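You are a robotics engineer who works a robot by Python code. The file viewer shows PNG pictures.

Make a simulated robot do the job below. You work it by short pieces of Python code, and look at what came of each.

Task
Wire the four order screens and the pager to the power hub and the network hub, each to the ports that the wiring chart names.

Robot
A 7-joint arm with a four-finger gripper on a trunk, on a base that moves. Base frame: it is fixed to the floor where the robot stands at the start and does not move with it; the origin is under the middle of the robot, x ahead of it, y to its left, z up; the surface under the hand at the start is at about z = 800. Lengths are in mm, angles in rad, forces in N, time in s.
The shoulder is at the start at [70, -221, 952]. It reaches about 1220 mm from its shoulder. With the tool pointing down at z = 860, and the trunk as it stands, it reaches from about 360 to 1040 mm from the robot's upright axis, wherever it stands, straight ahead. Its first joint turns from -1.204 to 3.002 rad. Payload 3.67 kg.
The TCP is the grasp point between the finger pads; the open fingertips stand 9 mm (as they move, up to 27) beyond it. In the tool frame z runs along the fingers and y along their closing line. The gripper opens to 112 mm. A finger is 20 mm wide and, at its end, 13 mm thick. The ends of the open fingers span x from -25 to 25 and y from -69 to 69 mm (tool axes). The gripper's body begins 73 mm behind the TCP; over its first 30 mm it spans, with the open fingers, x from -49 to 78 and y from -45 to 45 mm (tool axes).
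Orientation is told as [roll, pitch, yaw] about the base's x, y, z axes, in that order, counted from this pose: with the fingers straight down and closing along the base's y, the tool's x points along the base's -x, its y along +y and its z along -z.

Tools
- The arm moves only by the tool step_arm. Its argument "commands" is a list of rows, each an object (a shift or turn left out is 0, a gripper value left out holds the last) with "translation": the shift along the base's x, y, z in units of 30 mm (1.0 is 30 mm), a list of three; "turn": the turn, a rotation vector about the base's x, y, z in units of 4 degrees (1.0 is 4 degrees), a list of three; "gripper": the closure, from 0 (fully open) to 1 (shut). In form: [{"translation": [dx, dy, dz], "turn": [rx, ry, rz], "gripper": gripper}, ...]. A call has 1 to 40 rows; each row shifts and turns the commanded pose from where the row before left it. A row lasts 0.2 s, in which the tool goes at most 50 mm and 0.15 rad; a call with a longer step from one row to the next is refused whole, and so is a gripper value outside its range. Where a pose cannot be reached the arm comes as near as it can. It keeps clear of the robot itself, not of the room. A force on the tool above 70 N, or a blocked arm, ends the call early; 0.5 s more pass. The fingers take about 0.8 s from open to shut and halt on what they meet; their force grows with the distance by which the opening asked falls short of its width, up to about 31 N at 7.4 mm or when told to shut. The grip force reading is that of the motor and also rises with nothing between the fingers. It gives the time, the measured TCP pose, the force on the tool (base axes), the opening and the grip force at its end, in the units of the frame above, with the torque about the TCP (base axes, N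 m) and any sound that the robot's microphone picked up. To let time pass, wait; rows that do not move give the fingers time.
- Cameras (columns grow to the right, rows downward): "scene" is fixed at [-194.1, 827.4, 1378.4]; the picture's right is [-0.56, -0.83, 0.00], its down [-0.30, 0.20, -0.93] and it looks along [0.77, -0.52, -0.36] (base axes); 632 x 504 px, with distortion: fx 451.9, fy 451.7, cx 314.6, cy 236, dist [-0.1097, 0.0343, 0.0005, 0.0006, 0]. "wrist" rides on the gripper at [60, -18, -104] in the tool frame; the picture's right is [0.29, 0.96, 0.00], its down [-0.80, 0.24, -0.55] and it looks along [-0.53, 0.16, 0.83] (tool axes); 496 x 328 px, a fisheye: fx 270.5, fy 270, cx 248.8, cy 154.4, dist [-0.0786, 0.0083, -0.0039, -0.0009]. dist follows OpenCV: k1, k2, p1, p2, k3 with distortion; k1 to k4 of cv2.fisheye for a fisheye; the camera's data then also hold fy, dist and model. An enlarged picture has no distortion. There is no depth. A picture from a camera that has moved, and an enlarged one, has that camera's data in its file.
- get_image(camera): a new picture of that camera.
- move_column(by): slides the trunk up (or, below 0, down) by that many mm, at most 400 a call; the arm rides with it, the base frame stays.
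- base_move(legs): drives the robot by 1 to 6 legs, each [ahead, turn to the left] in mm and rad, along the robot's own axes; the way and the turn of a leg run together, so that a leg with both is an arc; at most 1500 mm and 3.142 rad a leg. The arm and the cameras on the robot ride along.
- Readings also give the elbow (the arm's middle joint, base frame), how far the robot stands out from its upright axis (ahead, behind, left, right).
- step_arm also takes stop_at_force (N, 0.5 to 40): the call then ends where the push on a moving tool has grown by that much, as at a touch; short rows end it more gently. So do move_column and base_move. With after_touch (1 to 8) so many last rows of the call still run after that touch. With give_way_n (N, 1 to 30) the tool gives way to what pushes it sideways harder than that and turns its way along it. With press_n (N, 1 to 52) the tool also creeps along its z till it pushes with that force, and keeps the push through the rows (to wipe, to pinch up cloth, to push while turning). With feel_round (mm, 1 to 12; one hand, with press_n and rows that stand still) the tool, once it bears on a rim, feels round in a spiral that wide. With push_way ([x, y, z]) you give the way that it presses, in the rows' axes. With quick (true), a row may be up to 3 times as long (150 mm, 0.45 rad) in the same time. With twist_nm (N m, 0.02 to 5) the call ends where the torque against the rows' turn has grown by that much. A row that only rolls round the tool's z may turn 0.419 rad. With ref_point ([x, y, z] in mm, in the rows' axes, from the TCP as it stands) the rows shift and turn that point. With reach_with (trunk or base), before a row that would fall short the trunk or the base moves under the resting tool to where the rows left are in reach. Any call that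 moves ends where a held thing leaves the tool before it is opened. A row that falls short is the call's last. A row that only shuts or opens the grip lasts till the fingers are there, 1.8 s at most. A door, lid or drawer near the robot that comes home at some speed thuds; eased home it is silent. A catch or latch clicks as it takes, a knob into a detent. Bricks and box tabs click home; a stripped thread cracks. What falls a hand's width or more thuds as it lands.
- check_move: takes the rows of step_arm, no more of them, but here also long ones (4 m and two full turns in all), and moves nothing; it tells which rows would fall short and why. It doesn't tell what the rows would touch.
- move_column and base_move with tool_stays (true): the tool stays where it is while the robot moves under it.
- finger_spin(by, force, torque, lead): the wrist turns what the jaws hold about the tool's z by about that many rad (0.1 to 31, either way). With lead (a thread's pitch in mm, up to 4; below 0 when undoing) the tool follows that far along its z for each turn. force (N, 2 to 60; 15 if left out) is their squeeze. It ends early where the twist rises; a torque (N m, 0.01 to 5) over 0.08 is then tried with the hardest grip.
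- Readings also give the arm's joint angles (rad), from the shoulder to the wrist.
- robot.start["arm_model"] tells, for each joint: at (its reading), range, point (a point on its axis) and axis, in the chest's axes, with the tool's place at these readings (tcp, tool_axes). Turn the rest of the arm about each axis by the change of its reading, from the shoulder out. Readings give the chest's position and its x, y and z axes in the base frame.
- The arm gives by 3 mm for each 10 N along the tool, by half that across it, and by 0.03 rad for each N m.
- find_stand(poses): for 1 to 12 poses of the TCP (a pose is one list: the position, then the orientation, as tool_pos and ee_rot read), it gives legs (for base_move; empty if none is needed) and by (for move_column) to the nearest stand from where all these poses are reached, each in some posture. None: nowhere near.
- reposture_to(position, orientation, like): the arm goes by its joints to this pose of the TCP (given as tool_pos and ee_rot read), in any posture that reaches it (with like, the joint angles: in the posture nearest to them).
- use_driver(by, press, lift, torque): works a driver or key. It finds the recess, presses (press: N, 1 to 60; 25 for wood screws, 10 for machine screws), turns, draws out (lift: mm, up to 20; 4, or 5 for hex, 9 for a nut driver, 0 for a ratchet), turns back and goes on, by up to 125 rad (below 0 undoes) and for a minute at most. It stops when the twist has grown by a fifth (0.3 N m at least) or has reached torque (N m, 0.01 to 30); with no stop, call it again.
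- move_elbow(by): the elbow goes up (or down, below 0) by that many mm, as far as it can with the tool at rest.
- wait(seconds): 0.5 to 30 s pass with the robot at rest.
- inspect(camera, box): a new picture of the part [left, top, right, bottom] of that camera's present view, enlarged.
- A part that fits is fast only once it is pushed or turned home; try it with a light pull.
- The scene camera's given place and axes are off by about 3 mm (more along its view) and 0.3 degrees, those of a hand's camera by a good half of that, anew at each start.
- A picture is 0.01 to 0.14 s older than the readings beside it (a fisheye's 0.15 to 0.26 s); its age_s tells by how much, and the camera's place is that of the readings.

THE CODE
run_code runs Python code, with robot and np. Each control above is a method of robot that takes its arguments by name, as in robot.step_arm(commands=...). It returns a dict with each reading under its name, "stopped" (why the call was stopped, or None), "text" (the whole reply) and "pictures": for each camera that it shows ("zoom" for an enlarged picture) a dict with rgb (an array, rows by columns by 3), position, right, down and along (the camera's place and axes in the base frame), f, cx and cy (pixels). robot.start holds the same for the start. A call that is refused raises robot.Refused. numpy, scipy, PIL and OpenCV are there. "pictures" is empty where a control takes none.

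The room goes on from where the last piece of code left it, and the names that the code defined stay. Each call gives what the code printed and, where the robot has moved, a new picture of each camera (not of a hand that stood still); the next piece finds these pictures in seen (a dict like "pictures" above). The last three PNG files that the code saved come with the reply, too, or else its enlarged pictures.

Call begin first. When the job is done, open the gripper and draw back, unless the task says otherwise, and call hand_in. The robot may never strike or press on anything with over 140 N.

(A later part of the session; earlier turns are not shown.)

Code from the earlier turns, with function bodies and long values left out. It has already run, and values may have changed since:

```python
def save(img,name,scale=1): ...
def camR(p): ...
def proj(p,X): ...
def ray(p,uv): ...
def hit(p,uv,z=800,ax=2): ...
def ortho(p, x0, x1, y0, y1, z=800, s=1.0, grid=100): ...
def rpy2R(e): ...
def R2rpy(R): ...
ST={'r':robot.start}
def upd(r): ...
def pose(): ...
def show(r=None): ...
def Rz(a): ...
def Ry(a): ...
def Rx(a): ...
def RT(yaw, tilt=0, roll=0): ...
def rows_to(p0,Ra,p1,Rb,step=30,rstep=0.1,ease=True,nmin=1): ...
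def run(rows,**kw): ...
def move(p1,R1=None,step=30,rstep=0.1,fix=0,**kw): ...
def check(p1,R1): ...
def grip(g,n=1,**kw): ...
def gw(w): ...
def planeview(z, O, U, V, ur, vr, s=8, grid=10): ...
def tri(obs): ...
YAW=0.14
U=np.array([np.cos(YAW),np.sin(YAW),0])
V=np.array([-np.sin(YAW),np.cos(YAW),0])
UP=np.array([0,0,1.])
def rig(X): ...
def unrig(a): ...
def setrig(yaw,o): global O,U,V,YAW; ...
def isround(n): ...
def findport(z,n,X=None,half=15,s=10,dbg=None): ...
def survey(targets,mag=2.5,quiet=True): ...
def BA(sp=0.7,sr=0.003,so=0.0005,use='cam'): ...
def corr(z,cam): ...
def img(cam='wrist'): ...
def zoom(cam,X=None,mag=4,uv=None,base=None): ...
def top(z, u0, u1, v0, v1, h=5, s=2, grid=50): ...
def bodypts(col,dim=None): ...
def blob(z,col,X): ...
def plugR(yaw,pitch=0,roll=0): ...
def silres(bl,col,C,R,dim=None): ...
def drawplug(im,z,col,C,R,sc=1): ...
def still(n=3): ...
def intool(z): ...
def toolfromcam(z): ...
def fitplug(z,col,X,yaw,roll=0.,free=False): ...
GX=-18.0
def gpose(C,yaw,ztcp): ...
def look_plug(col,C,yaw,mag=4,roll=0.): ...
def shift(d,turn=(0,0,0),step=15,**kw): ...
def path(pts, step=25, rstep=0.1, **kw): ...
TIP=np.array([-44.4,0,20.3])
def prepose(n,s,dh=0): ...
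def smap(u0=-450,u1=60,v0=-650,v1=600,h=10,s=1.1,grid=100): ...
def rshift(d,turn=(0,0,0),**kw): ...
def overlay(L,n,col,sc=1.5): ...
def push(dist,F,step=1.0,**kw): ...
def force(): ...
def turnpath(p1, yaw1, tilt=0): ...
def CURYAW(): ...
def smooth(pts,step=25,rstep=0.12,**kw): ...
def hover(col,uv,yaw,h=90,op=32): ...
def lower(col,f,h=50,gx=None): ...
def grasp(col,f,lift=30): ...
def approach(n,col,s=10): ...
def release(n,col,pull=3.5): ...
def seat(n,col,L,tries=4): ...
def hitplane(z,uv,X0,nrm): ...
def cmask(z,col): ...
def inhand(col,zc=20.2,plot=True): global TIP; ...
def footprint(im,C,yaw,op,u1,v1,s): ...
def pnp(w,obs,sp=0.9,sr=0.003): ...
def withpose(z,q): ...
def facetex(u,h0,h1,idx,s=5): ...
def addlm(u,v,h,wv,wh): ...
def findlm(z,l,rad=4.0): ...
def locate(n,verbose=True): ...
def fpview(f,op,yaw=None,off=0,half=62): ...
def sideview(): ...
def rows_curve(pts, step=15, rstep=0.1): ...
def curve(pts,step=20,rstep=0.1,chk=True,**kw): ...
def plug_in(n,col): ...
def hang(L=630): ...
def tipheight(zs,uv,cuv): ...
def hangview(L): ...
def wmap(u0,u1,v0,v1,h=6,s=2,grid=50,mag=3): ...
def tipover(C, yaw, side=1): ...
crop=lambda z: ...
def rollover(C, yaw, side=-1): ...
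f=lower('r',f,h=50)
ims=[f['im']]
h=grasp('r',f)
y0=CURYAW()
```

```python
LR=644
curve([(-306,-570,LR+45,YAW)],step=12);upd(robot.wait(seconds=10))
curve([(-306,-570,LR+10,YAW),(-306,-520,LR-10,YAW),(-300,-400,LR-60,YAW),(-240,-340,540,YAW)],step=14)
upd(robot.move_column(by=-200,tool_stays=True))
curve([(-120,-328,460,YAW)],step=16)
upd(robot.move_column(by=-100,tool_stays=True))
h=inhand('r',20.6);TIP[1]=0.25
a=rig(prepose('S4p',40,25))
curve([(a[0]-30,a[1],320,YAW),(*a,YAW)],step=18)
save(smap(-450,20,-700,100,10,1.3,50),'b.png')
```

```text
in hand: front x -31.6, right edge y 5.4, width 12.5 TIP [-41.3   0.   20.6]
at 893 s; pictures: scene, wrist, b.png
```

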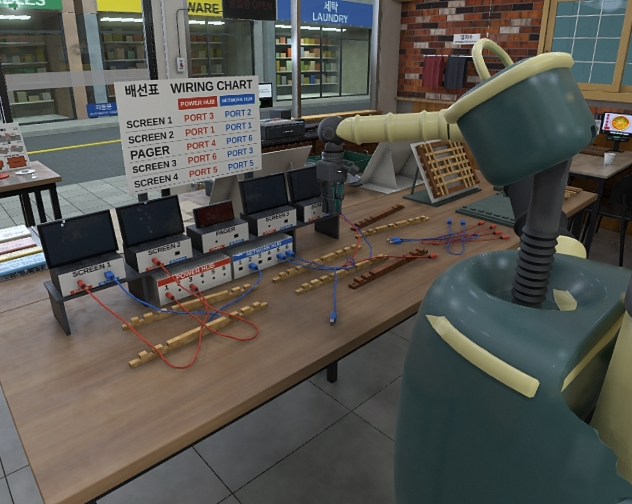

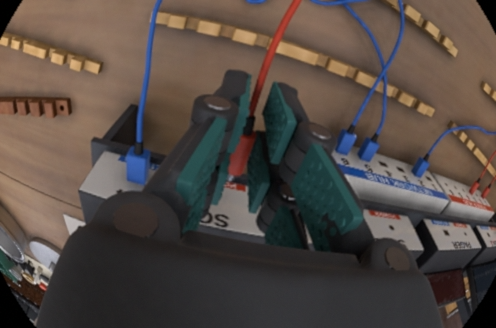

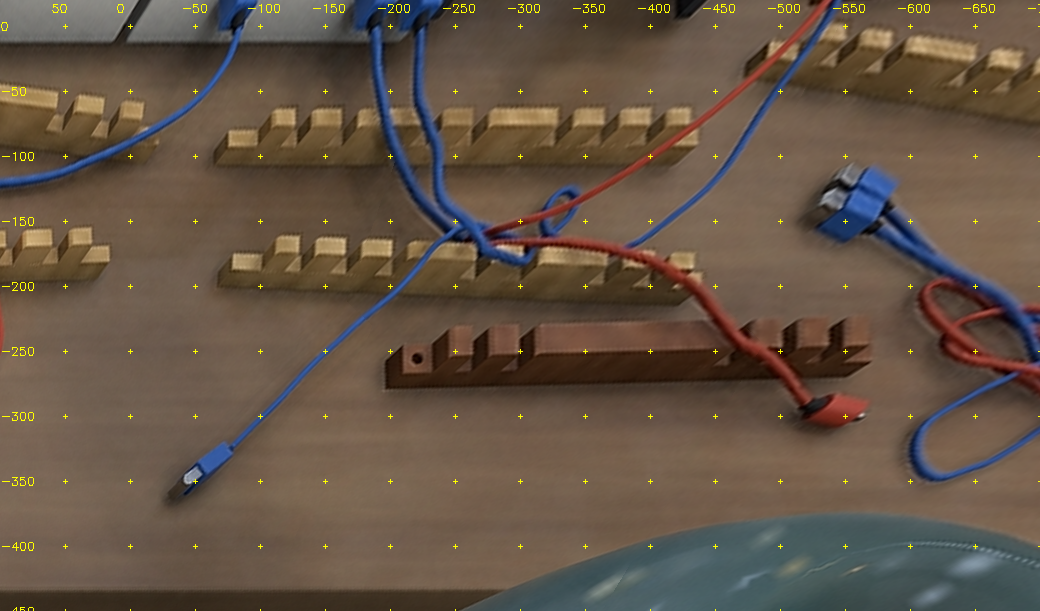

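```python
move(prepose('S4p',16,0),RT(YAW),step=12)
L,ok=plug_in('S4p','r')
if ok:
    curve([(-180,-400,250,YAW-0.5)],step=35)
    f=hover('r',(-297,-545),YAW-1.8,h=105,op=70);save(np.hstack([f['im'],fpview(f,24)]),'b.png')
```

```text
tip-port [-15.44   1.01   1.41] rot [-3. -5.  1.] holes 4 marks 3 res 1.7 dcam [-0.81 -0.74  0.55]
tip-port [-5.17 -0.29 -1.57] rot [-1. -3. -0.] holes 6 marks 6 res 6.0 dcam [-1.17  1.32 -0.79]
tip-port [-4.21 -0.32 -0.18] rot [-1. -4. -1.] holes 6 marks 7 res 6.2 dcam [ 0.18 -1.27 -0.67]
push: rig [ -16.63 -328.6   144.  ] F [ 0.95 -1.06 -1.8 ] | stopped in row 15: the force on the tool changed b | []
tip-port [4.42 0.03 0.84] rot [-3. -3. -3.] holes 5 marks 10 res 1.8 dcam [-0.82 -0.01 -0.12]
push: rig [ -11.87 -329.24  143.5 ] F [-10.95  -0.11  -0.5 ] |  | ['heard: snap']
tip-port [9.29 0.03 0.84] rot [-6. 10. -3.] holes 4 marks 9 res 1.8 dcam [-0.78  0.55  0.93]
pull test F [ 6.74 -0.24 -0.1 ] depth before/after 9.3 9.2
S4p DONE
plug [-294.58 -546.89    7.1 ] yaw -1.813 rms 0.15 rel [-15.94   4.38  96.66] dyaw -0.011 | free h 8.2 pitch 0.03 roll -0.00 rms 0.11
at 921 s; pictures: scene, wrist, a.png, b.png
```

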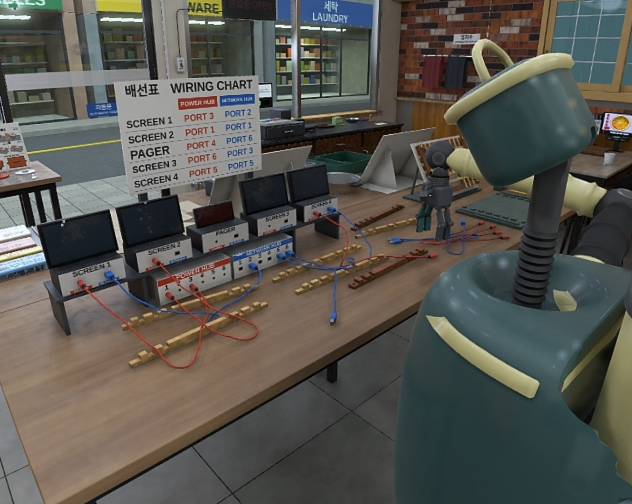

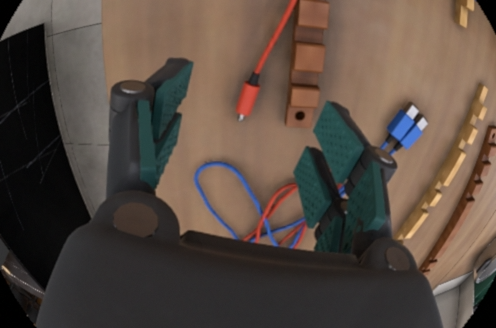

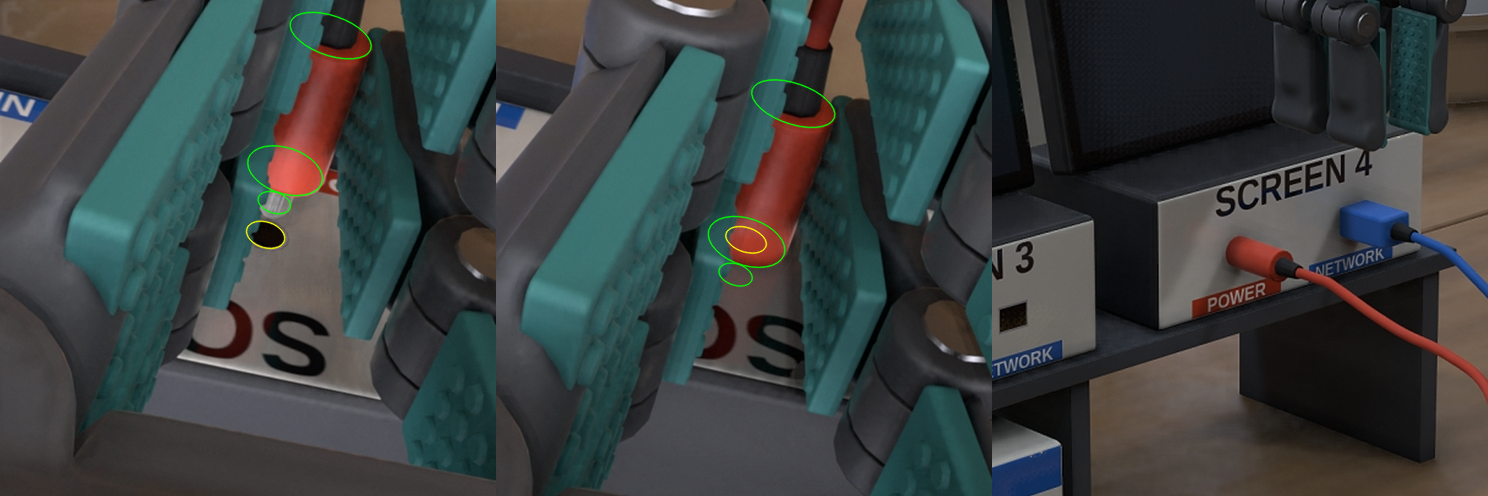

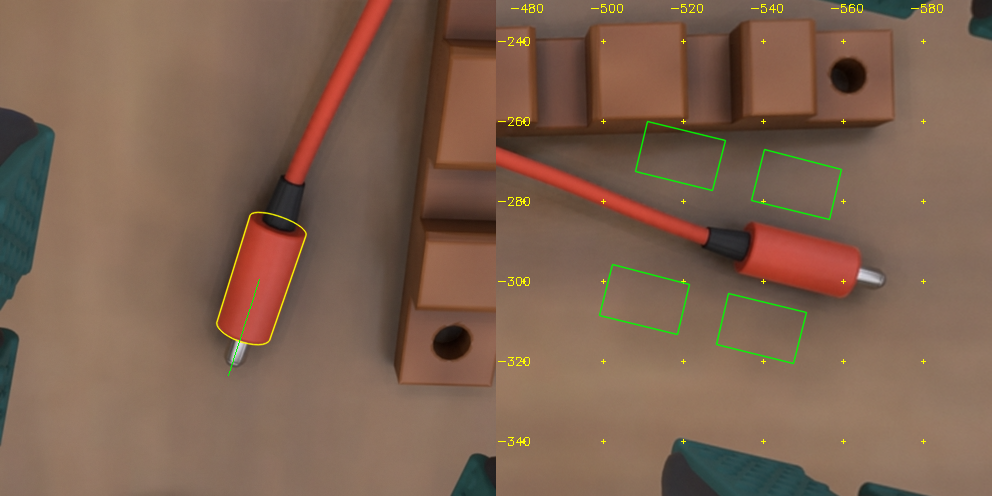

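```python
grip(gw(34));f=lower('r',f,h=56);ims=[f['im']]
grip(gw(20));f['rel'][1]-=2.0
def grasp(col,f,lift=30,z0=834):
    p,R=pose();d=R@np.array([f['rel'][0]-GX,f['rel'][1],0]);dy=f['dyaw']
    d=d+R@np.array([GX,0,0])-Rz(dy)@R@np.array([GX,0,0]);d[2]=0
    if z0>834: d[2]=z0-p[2]
    else: d[2]=834-p[2]
    shift(d,(0,0,dy))
    n=int((pose()[0][2]-823.5)/0.8)
    r=upd(robot.step_arm(commands=[dict(translation=[0,0,-0.8/30])]*min(n,40),stop_at_force=2.5))
    zt=pose()[0][2];print('touch' if r['stopped'] else 'NO TOUCH',zt)
    if zt>830.2: print('too high, not closing');return None
    grip(1,1);still(1);show()
    shift([0,0,lift]);return inhand(col)
h=grasp('r',f,z0=851);ims.append(h['im']);save(np.hstack(ims),'a.png')
```

```text
plug [-293.28 -546.6     7.1 ] yaw -1.811 rms 0.44 rel [-18.18   1.35  49.15] dyaw 0.002 | free h 0.7 pitch 0.15 roll -0.00 rms 0.23
touch 826.9
t 932.0 p [668.6, -177.6, 827.0] rpy [-0.003, 0.001, -1.658] F [-1.1, 0.0, 0.7] T [0.01, 0.03, 0.0] w 12.6 ff 31.1 stop None
in hand: front x -32.4, right edge y 5.4, width 12.6 TIP [-42.09   0.    20.2 ]
at 933 s; pictures: scene, wrist, a.png
```

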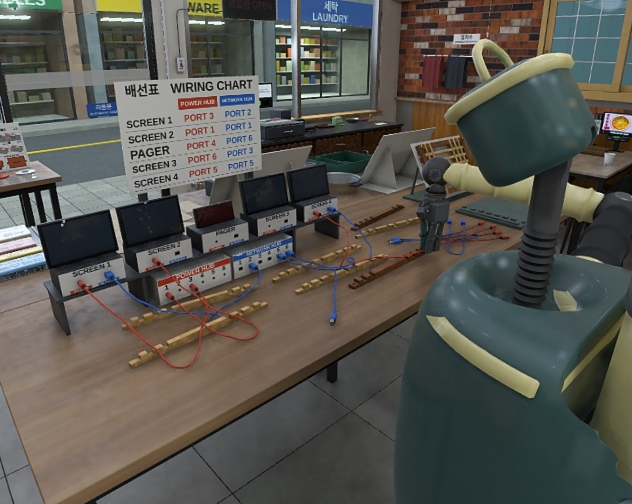

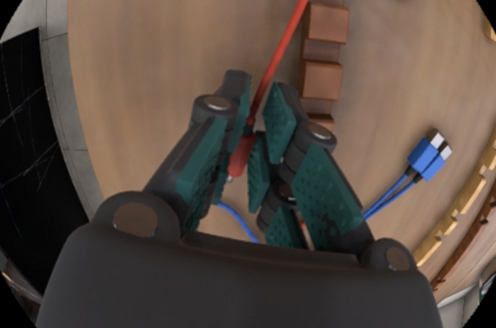

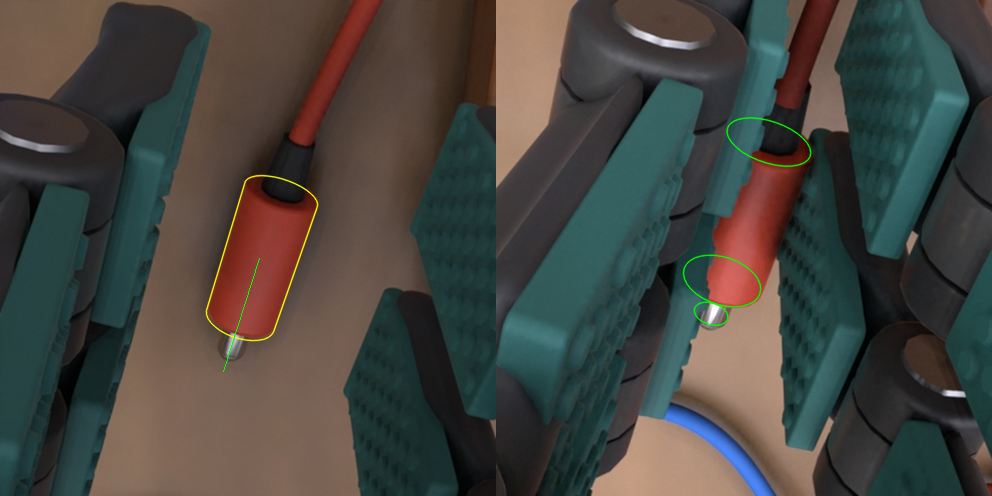

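```python
y0=CURYAW()
curve([(-270,-440,230,y0+0.2),(-230,-300,450,y0+1.0),(-170,-80,450,YAW),(-100,61,350,YAW)],step=18,rstep=0.12)
A=zoom('scene',unrig([-120,-130,150]),2.5)['rgb'];h=inhand('r',20.2);TIP[1]=0.25
a=rig(prepose('P5',14,45))
curve([(*a,YAW)],step=16)
save(np.hstack([A,zoom('scene',unrig([-100,-60,50]),3)['rgb']]),'b.png')
```

```text
in hand: front x -32.4, right edge y 5.6, width 12.7 TIP [-42.11   0.    20.2 ]
at 950 s; pictures: scene, wrist, b.png
```

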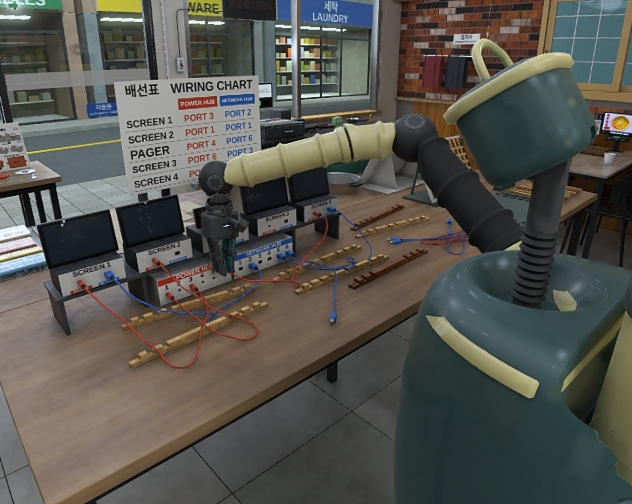

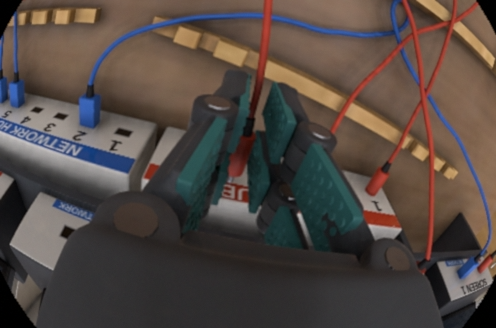

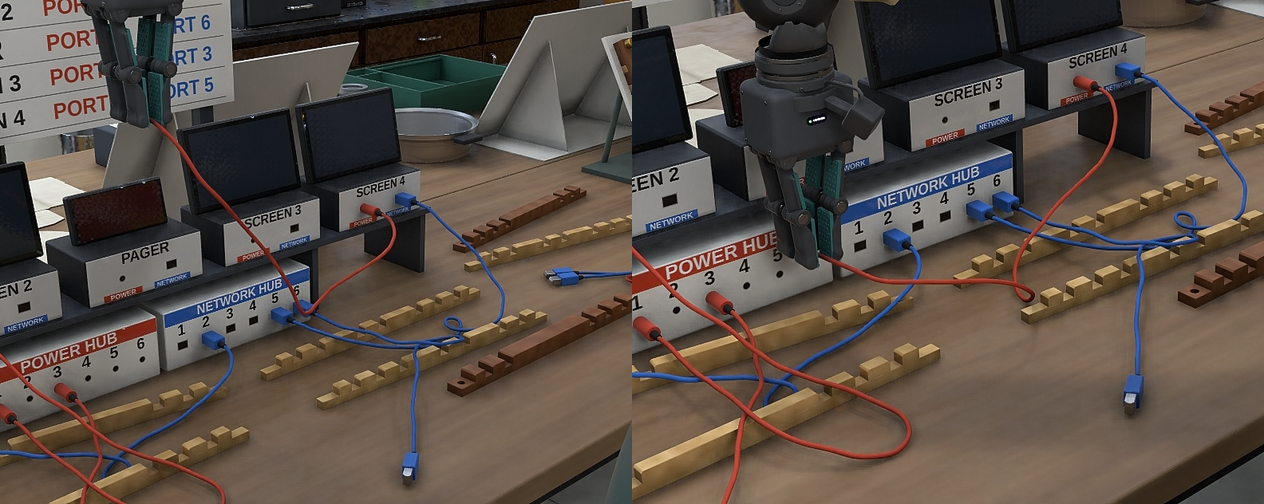

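```python
def descend_in(n,col,s=9):
    L=locate(n);rshift([-s-L['e'][0],-L['e'][1],22-L['e'][2]],step=10)
    r=rshift([0,0,-21],step=3,stop_at_force=4)
    if r['stopped']: show();return None,False
    return plug_in(n,col)
L,ok=descend_in('P5','r')
if ok:
    curve([(-170,-200,300,YAW),(-290,-720,270,YAW-0.3)],step=35);grip(0)
    save(wmap(-430,-80,-1000,-480,s=2.4,mag=3.5),'b.png')
```

```text
tip-port [-14.29  -0.96  45.55] rot [ 3. -2. -3.] holes 3 marks 17 res 1.1 dcam [-0.93 -0.57  1.22]
tip-port [-7.87  0.17  1.55] rot [ 4. -3. -2.] holes 3 marks 11 res 1.1 dcam [ 0.5  -0.51  0.3 ]
tip-port [-7.37  0.66  0.61] rot [ 4. -2. -2.] holes 3 marks 11 res 1.3 dcam [-3.55 -0.29  1.79]
tip-port [-4.5   0.58 -0.81] rot [ 4. -2. -2.] holes 3 marks 11 res 1.4 dcam [-3.29  1.41  1.06]
tip-port [-1.71 -0.13 -0.71] rot [ 4. -1. -2.] holes 3 marks 12 res 1.5 dcam [-1.56  0.62 -0.08]
push: rig [-38.18  59.48  48.4 ] F [1.32 3.94 0.2 ] | stopped in row 10: the force on the tool changed b | []
tip-port [ 4.46 -0.09  0.46] rot [10. -1. 11.] holes 3 marks 14 res 1.4 dcam [0.04 0.21 0.16]
push: rig [-33.    59.58  49.5 ] F [-12.83   2.71   2.4 ] |  | ['heard: snap']
tip-port [ 9.73 -0.06  0.45] rot [ 5. -4.  5.] holes 4 marks 14 res 1.4 dcam [-1.48 -0.11 -0.37]
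pull test F [4.09 2.2  2.9 ] depth before/after 9.7 9.7
P5 DONE
at 980 s; pictures: scene, wrist, a.png, b.png
```

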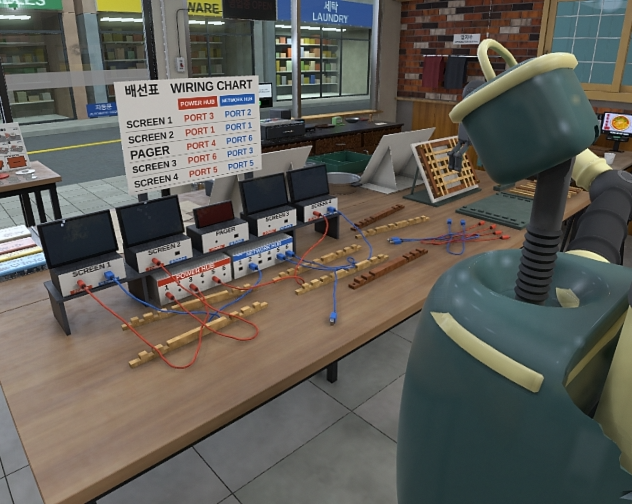

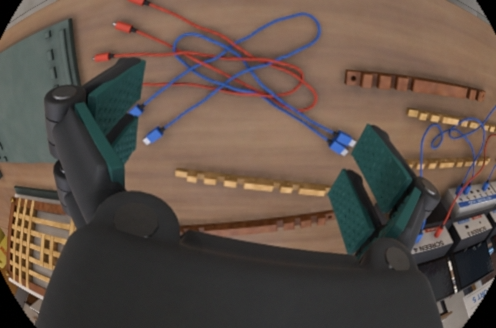

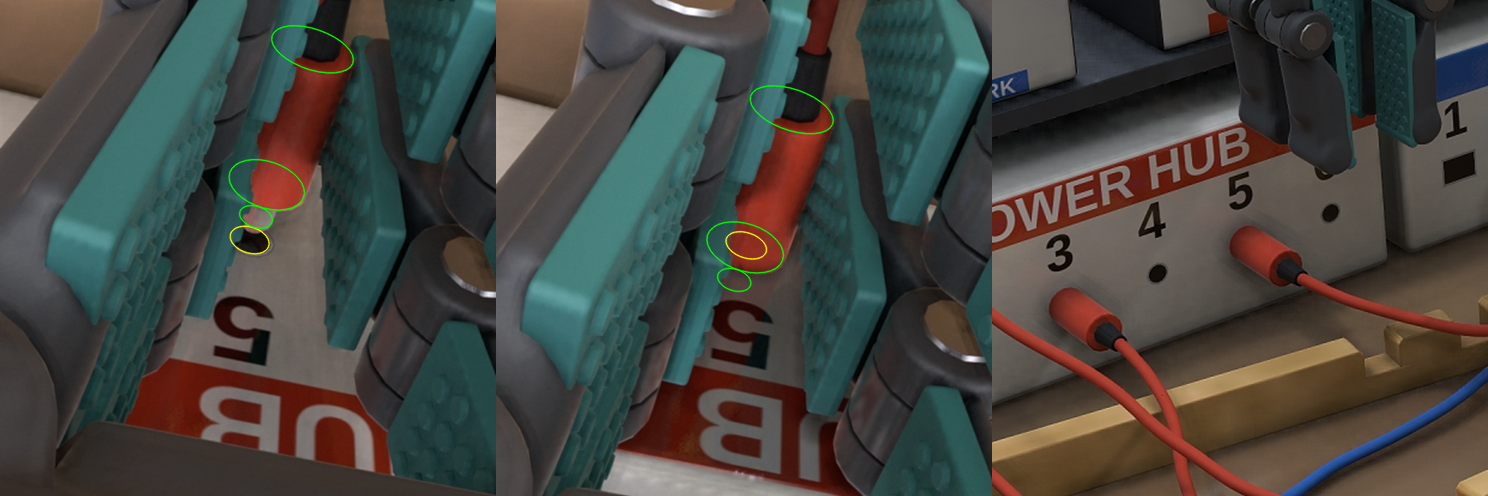

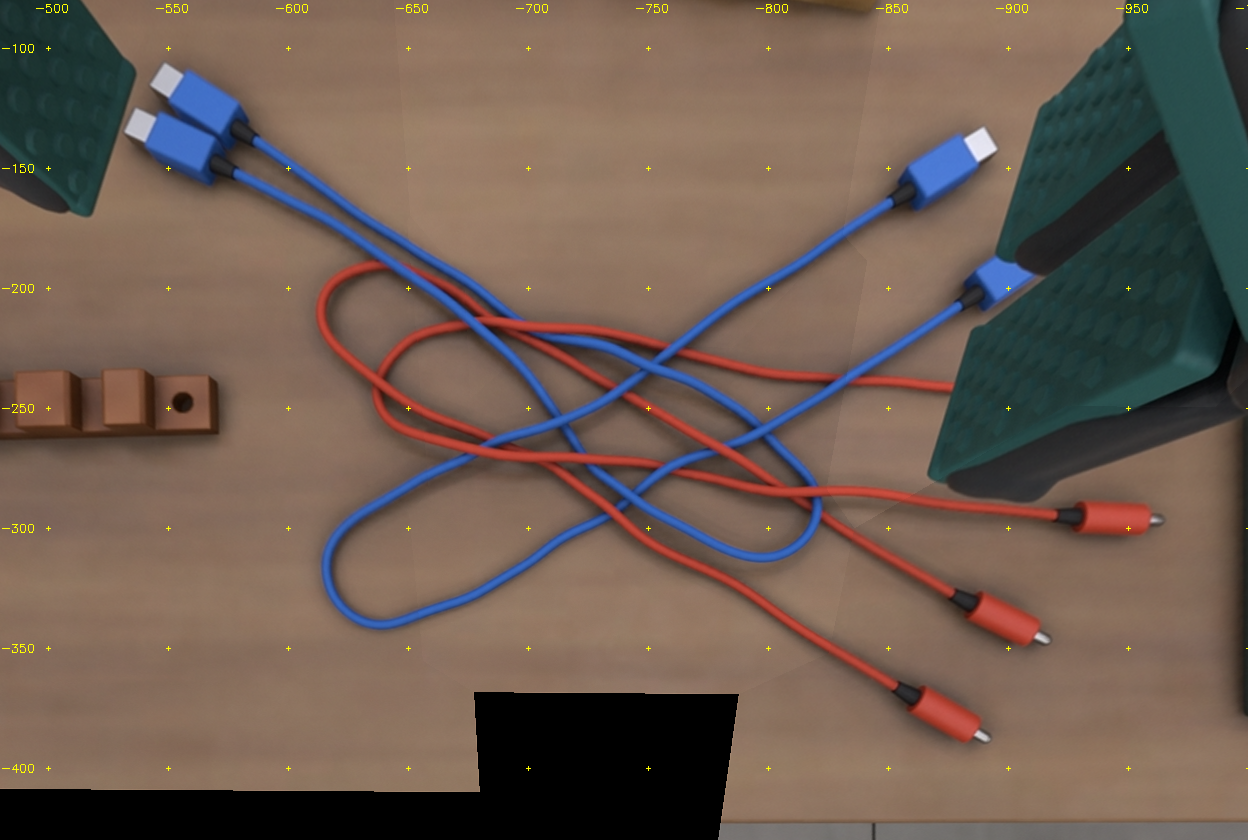

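```python
curve([(-290,-720,170,YAW-0.1)],step=25)
w=img();zs=[zoom('wrist',unrig([u,v,6]),4.5,base=w) for u,v in [(-230,-670),(-280,-680),(-230,-770),(-290,-780)]]
im=top(zs,-330,-170,-850,-600,7,5.2,50);im=np.clip(im.astype(float)*1.25,0,255);save(im,'a.png')
```

```text
at 983 s; pictures: scene, wrist, a.png
```

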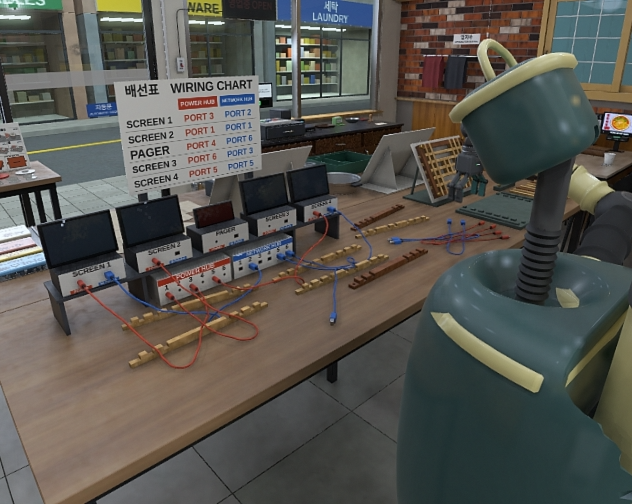

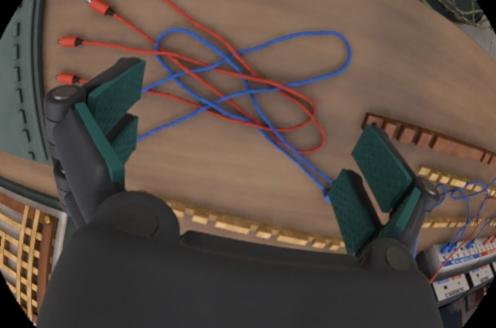

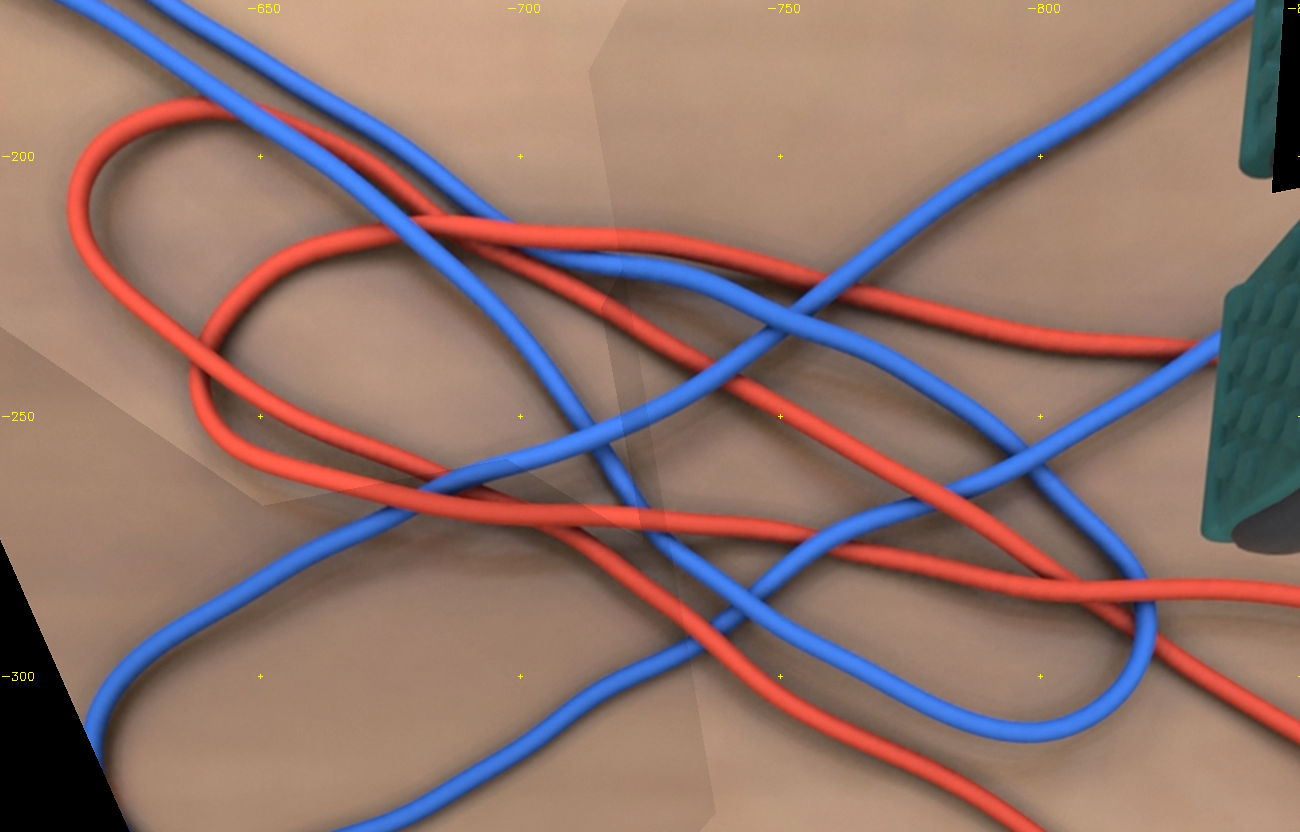

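```python
f=hover('b',(-155,-868),YAW-1.0,h=100,op=60);ims=[f['im'],fpview(f,30)]
grip(gw(30));f=lower('b',f,h=50)
h=grasp('b',f);ims.append(h['im']);save(np.hstack(ims),'a.png');assert h['ok']
y0=CURYAW()
pv=lambda hh=70,m=4:zoom('scene',unrig([-270,-730,hh]),m)['rgb']
curve([(-220,-780,170,y0),(-250,-730,250,y0+0.1)],step=12);A=pv()
curve([(-255,-715,340,y0+0.2)],step=12);save(np.hstack([A,pv()]),'b.png')
```

```text
plug [-154.78 -869.84    7.1 ] yaw -1.022 rms 0.28 rel [-19.48   1.55  91.99] dyaw -0.024 | free h 3.2 pitch -0.00 roll -0.01 rms 0.11
plug [-154.58 -871.02    7.1 ] yaw -1.019 rms 0.26 rel [-19.28  -0.31  42.99] dyaw 0.004 | free h 4.3 pitch 0.03 roll -0.02 rms 0.12
touch 826.5
t 995.6 p [846.7, -481.6, 826.4] rpy [0.001, 0.002, -0.868] F [0.9, 0.6, 0.5] T [0.03, -0.01, 0.01] w 15.9 ff 30.5 stop None
in hand: front x -30.4, right edge y 8.3, width 15.9 TIP [-43.85   0.    20.2 ]
at 1007 s; pictures: scene, wrist, a.png, b.png
```

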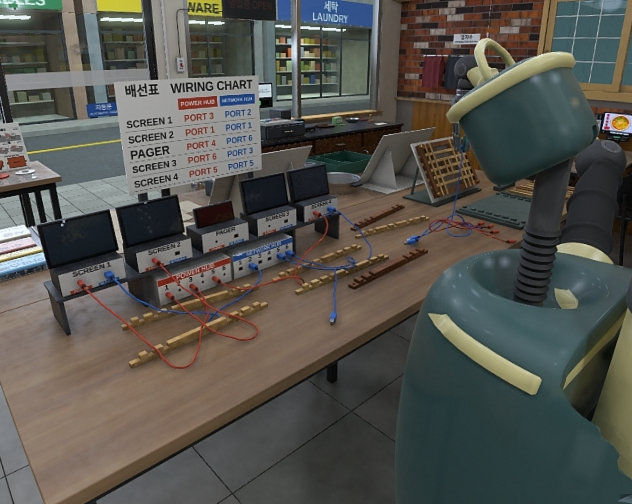

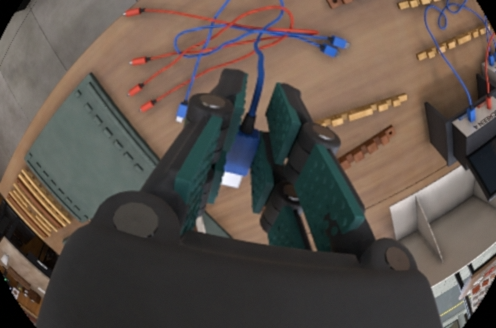

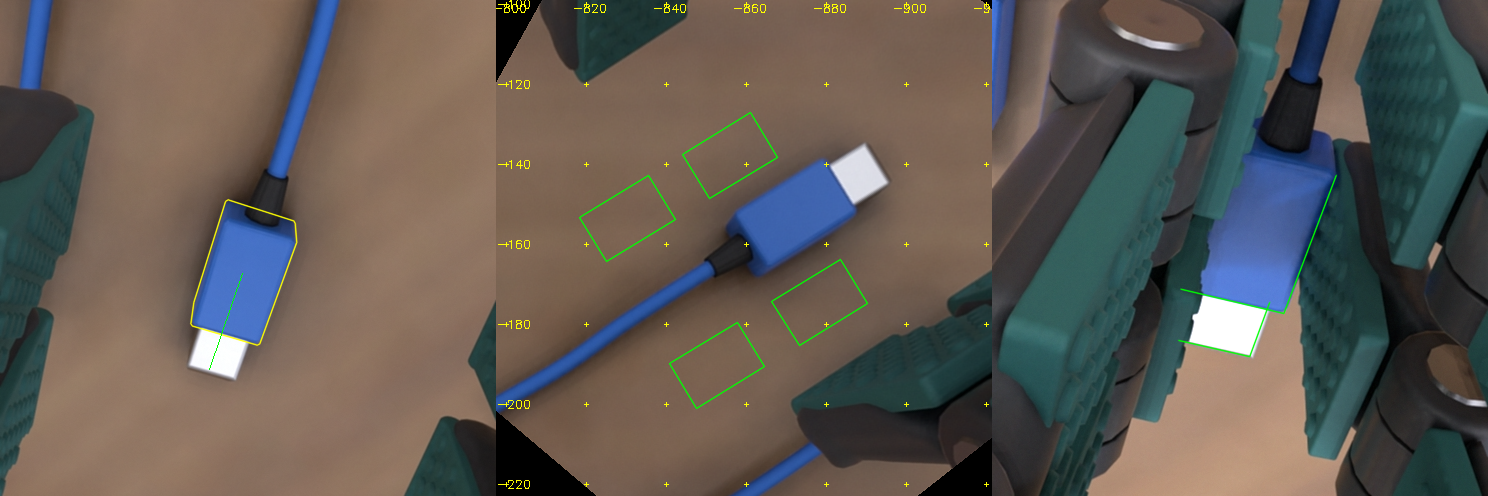

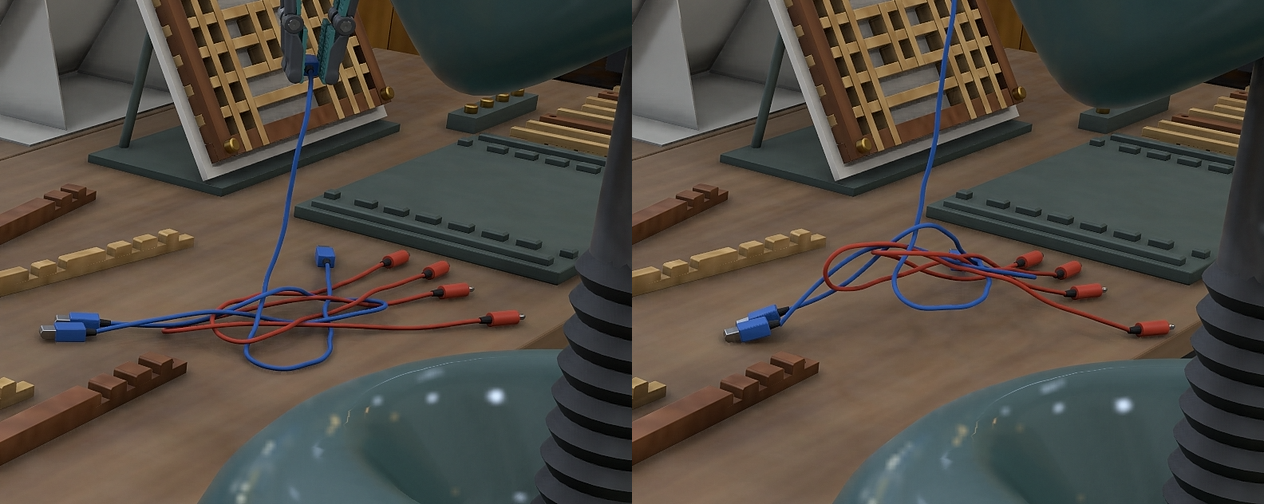

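```python
curve([(-190,-735,370,y0+0.3)],step=10);A=pv(80)
curve([(-185,-745,430,y0+0.4)],step=10);save(np.hstack([A,pv(80)]),'b.png')
save(wmap(-440,-100,-1000,-480,s=1.8),'a.png')
```

```text
at 1013 s; pictures: scene, wrist, b.png, a.png
```

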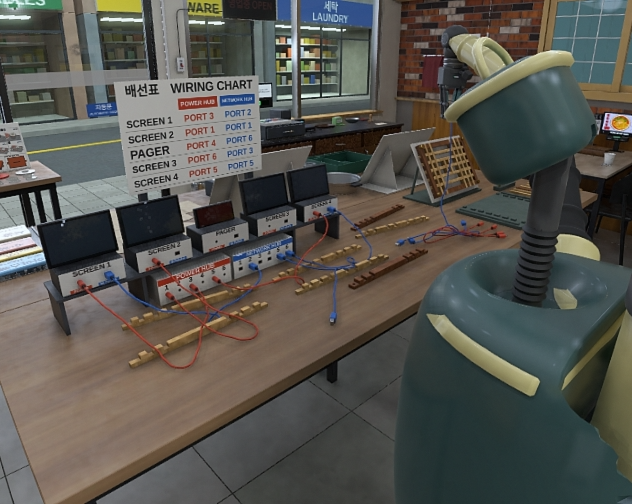

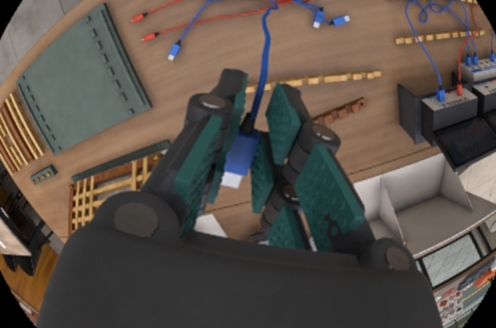

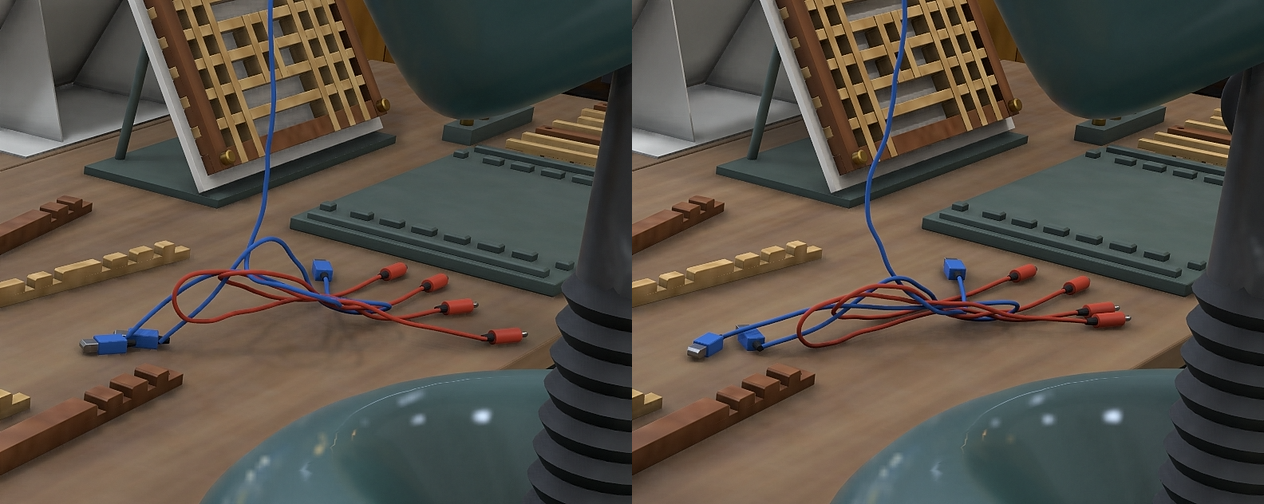

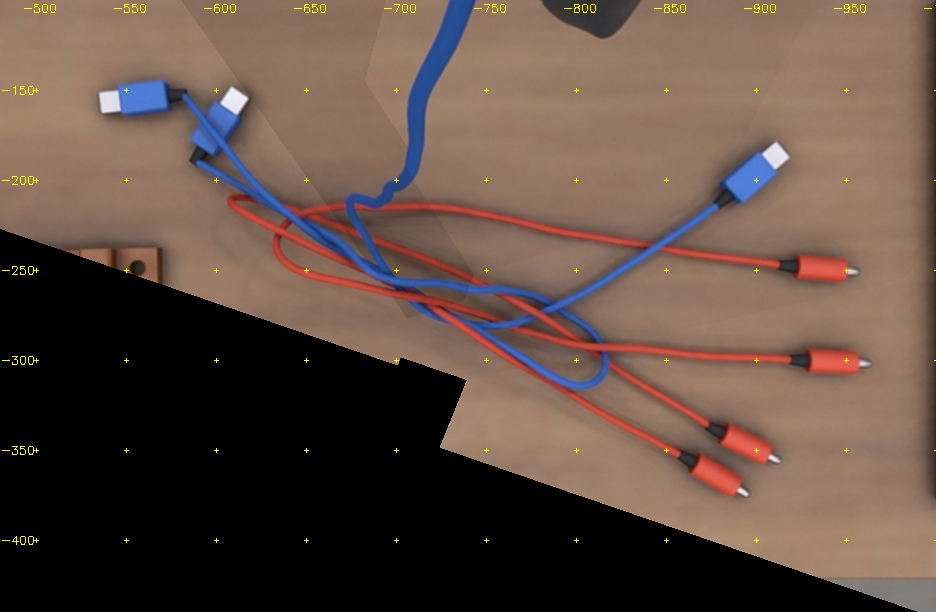

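```python
curve([(-200,-730,500,YAW-0.5)],step=10);A=pv(80)
try: curve([(-215,-715,560,YAW-0.5)],step=10)
except RuntimeError: pass
save(np.hstack([A,pv(80)]),'b.png');show()
```

```text
CHECK: would fall short: row 7, 9, 11 (row 7: joint 6 at its end (1 is at the shoulder); short by 9.0 mm and 0.0 rad; the last pose is in reach with the trunk moved by 150.0 mm; with reach_with the robot looks for a place from which the rows are in reach)
t 1016.3 p [789.5, -365.4, 1300.3] rpy [-0.006, 0.001, -0.345] F [0.5, 0.2, -1.0] T [0.0, -0.01, -0.01] w 15.9 ff 30.7 stop None
at 1016 s; pictures: scene, wrist, b.png
```

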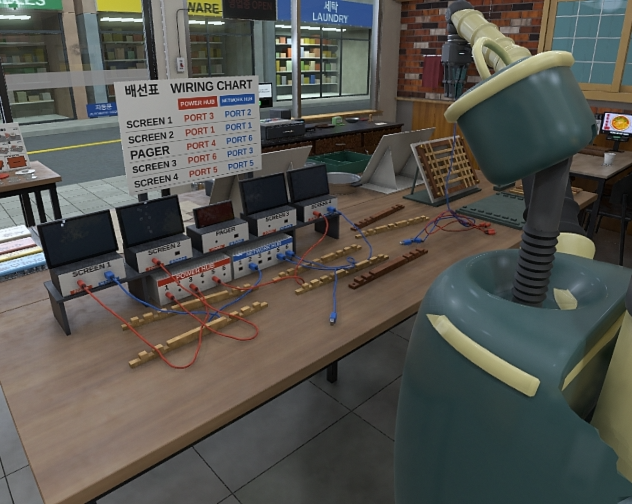

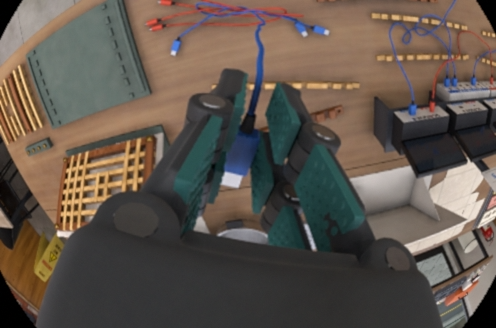

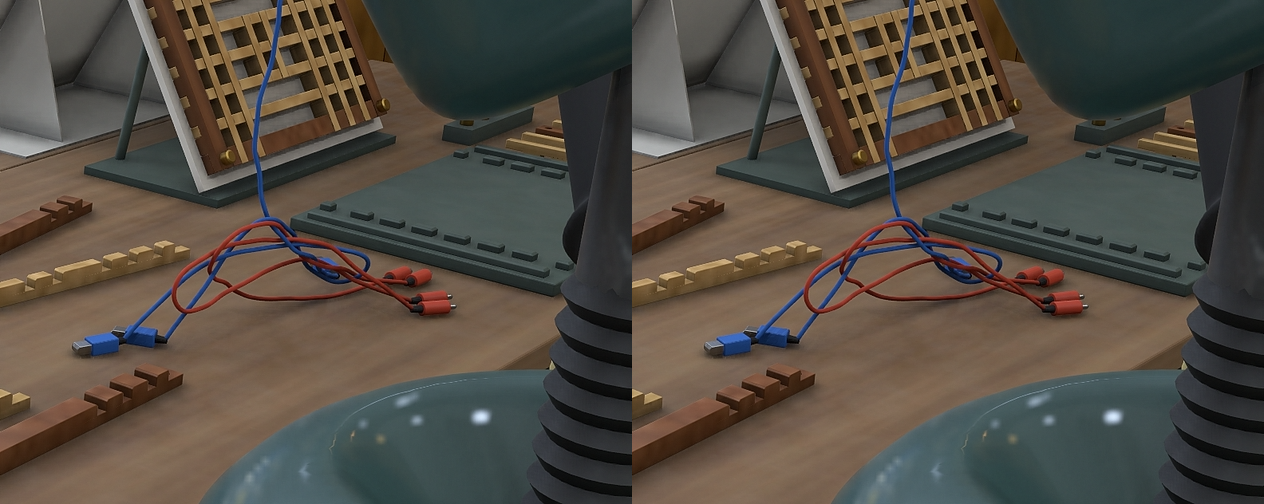

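```python
def jiggle(dirv,amp=12,n=4,per=2):
    d=np.array(dirv,float);d=(d[0]*U+d[1]*V+d[2]*UP)*amp/30;rows=[]
    t=lambda k:dict(translation=[float(x) for x in d*k])
    rows=[t(0.5)]
    for i in range(n): rows+=[t(-1),t(1)]
    rows+=[t(-0.5)]
    return run(rows)
jiggle([0,0,1],20,5);A=pv(80)
upd(robot.move_column(by=50));jiggle([0,0,1],20,4);B=pv(100)
save(np.hstack([A,B]),'b.png');save(wmap(-380,-100,-1000,-480,h=30,s=1.8,mag=4),'a.png')
```

```text
at 1025 s; pictures: scene, wrist, b.png, a.png
```

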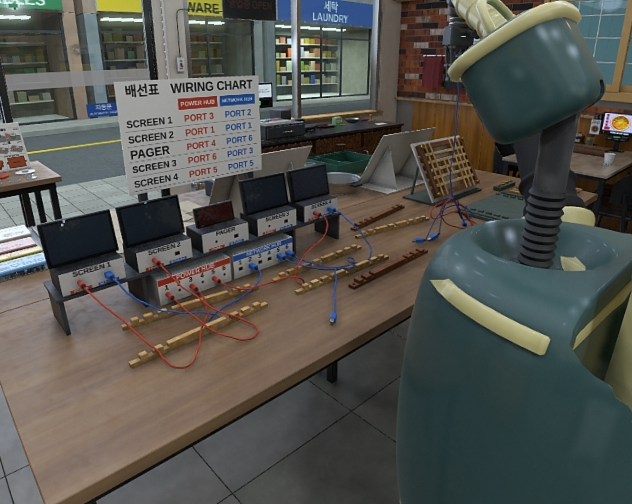

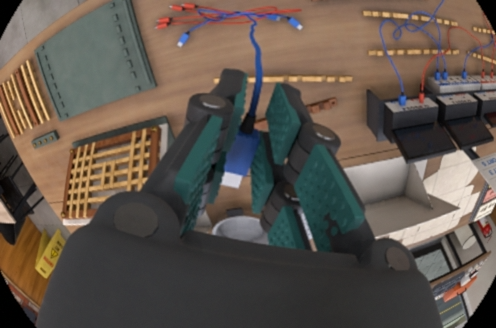

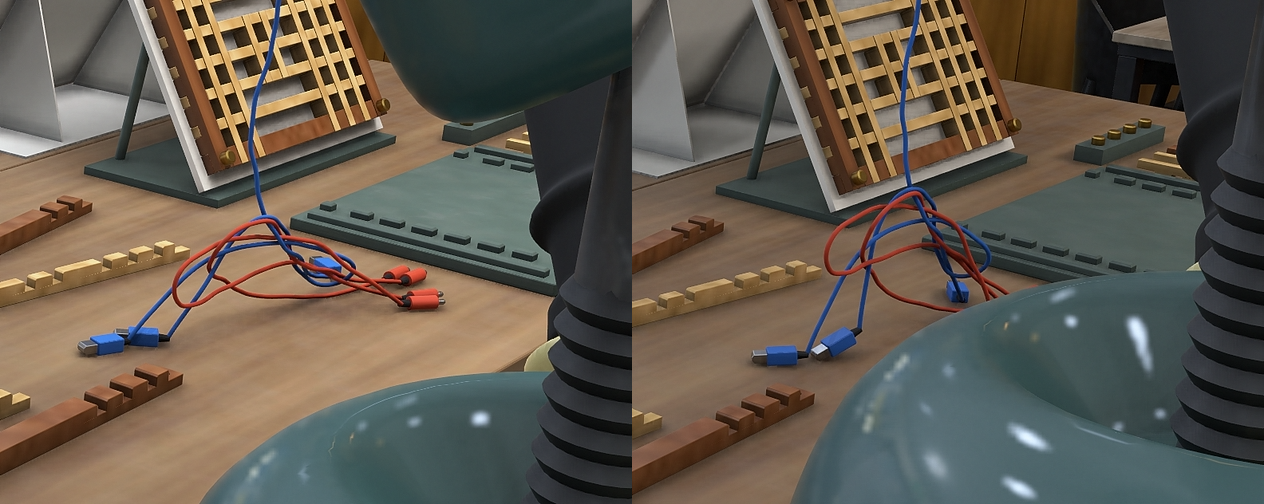

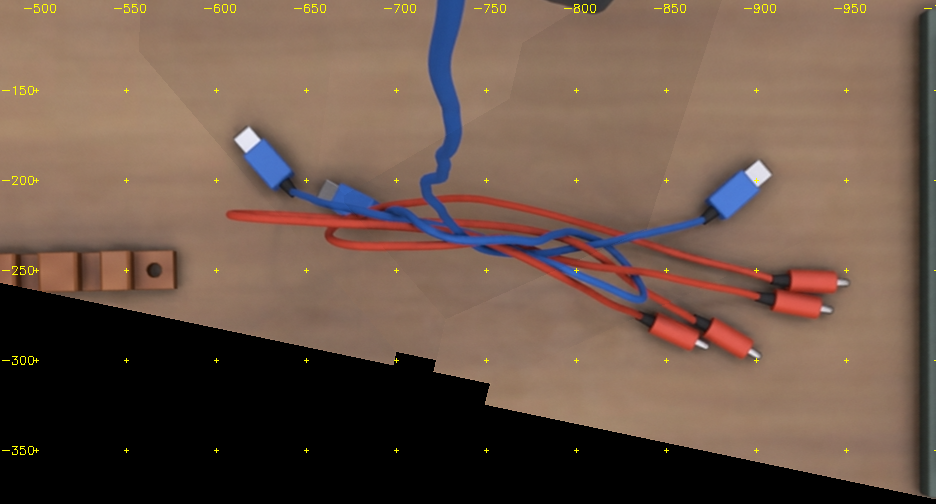

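```python
upd(robot.move_column(by=100,tool_stays=True))
curve([(-190,-840,590,YAW-0.5)],step=10)
jiggle([0,0,1],30,6)
def wlook(X,mag=3.5):
    z=zoom('wrist',unrig(X),mag);return np.ascontiguousarray(z['rgb'][::-1,::-1])
save(wlook([-235,-800,40],4),'a.png',2)
```

```text
CHECK: would fall short: row 12, 13, 14, 15, 17 (row 12: joint 6 at its end (1 is at the shoulder); short by 4.0 mm and 0.0 rad; the last pose is in reach with the trunk moved by 50.0 mm; with reach_with the robot looks for a place from which the rows are in reach)
Traceback (most recent call last):
  File "code107", line 2, in <module>
    curve([(-190,-840,590,YAW-0.5)],step=10)
    ~~~~~^^^^^^^^^^^^^^^^^^^^^^^^^^^^^^^^^^^
  File "code58", line 16, in curve
    if 'every row' not in t: print('CHECK:',t[:400]);raise RuntimeError('out of reach')
                                                     ^^^^^^^^^^^^^^^^^^^^^^^^^^^^^^^^^^
RuntimeError: out of reach
at 1029 s; pictures: scene, wrist
```

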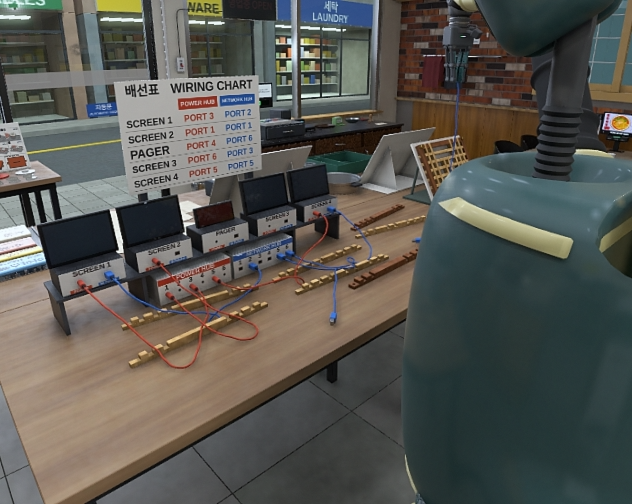

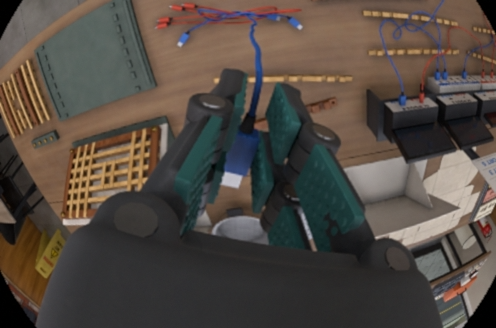

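```python
upd(robot.move_column(by=200,tool_stays=True));print(ST['r']['trunk travel left (down, up)'])
curve([(-200,-840,590,YAW-0.5)],step=10)
jiggle([0,0,1],30,6)
def wlook(X,mag=3.5):
    z=zoom('wrist',unrig(X),mag);return np.ascontiguousarray(z['rgb'][::-1,::-1])
save(wlook([-235,-800,40],4),'a.png',2)
```

```text
[-749.0, 91.0]
at 1043 s; pictures: scene, wrist, a.png
```

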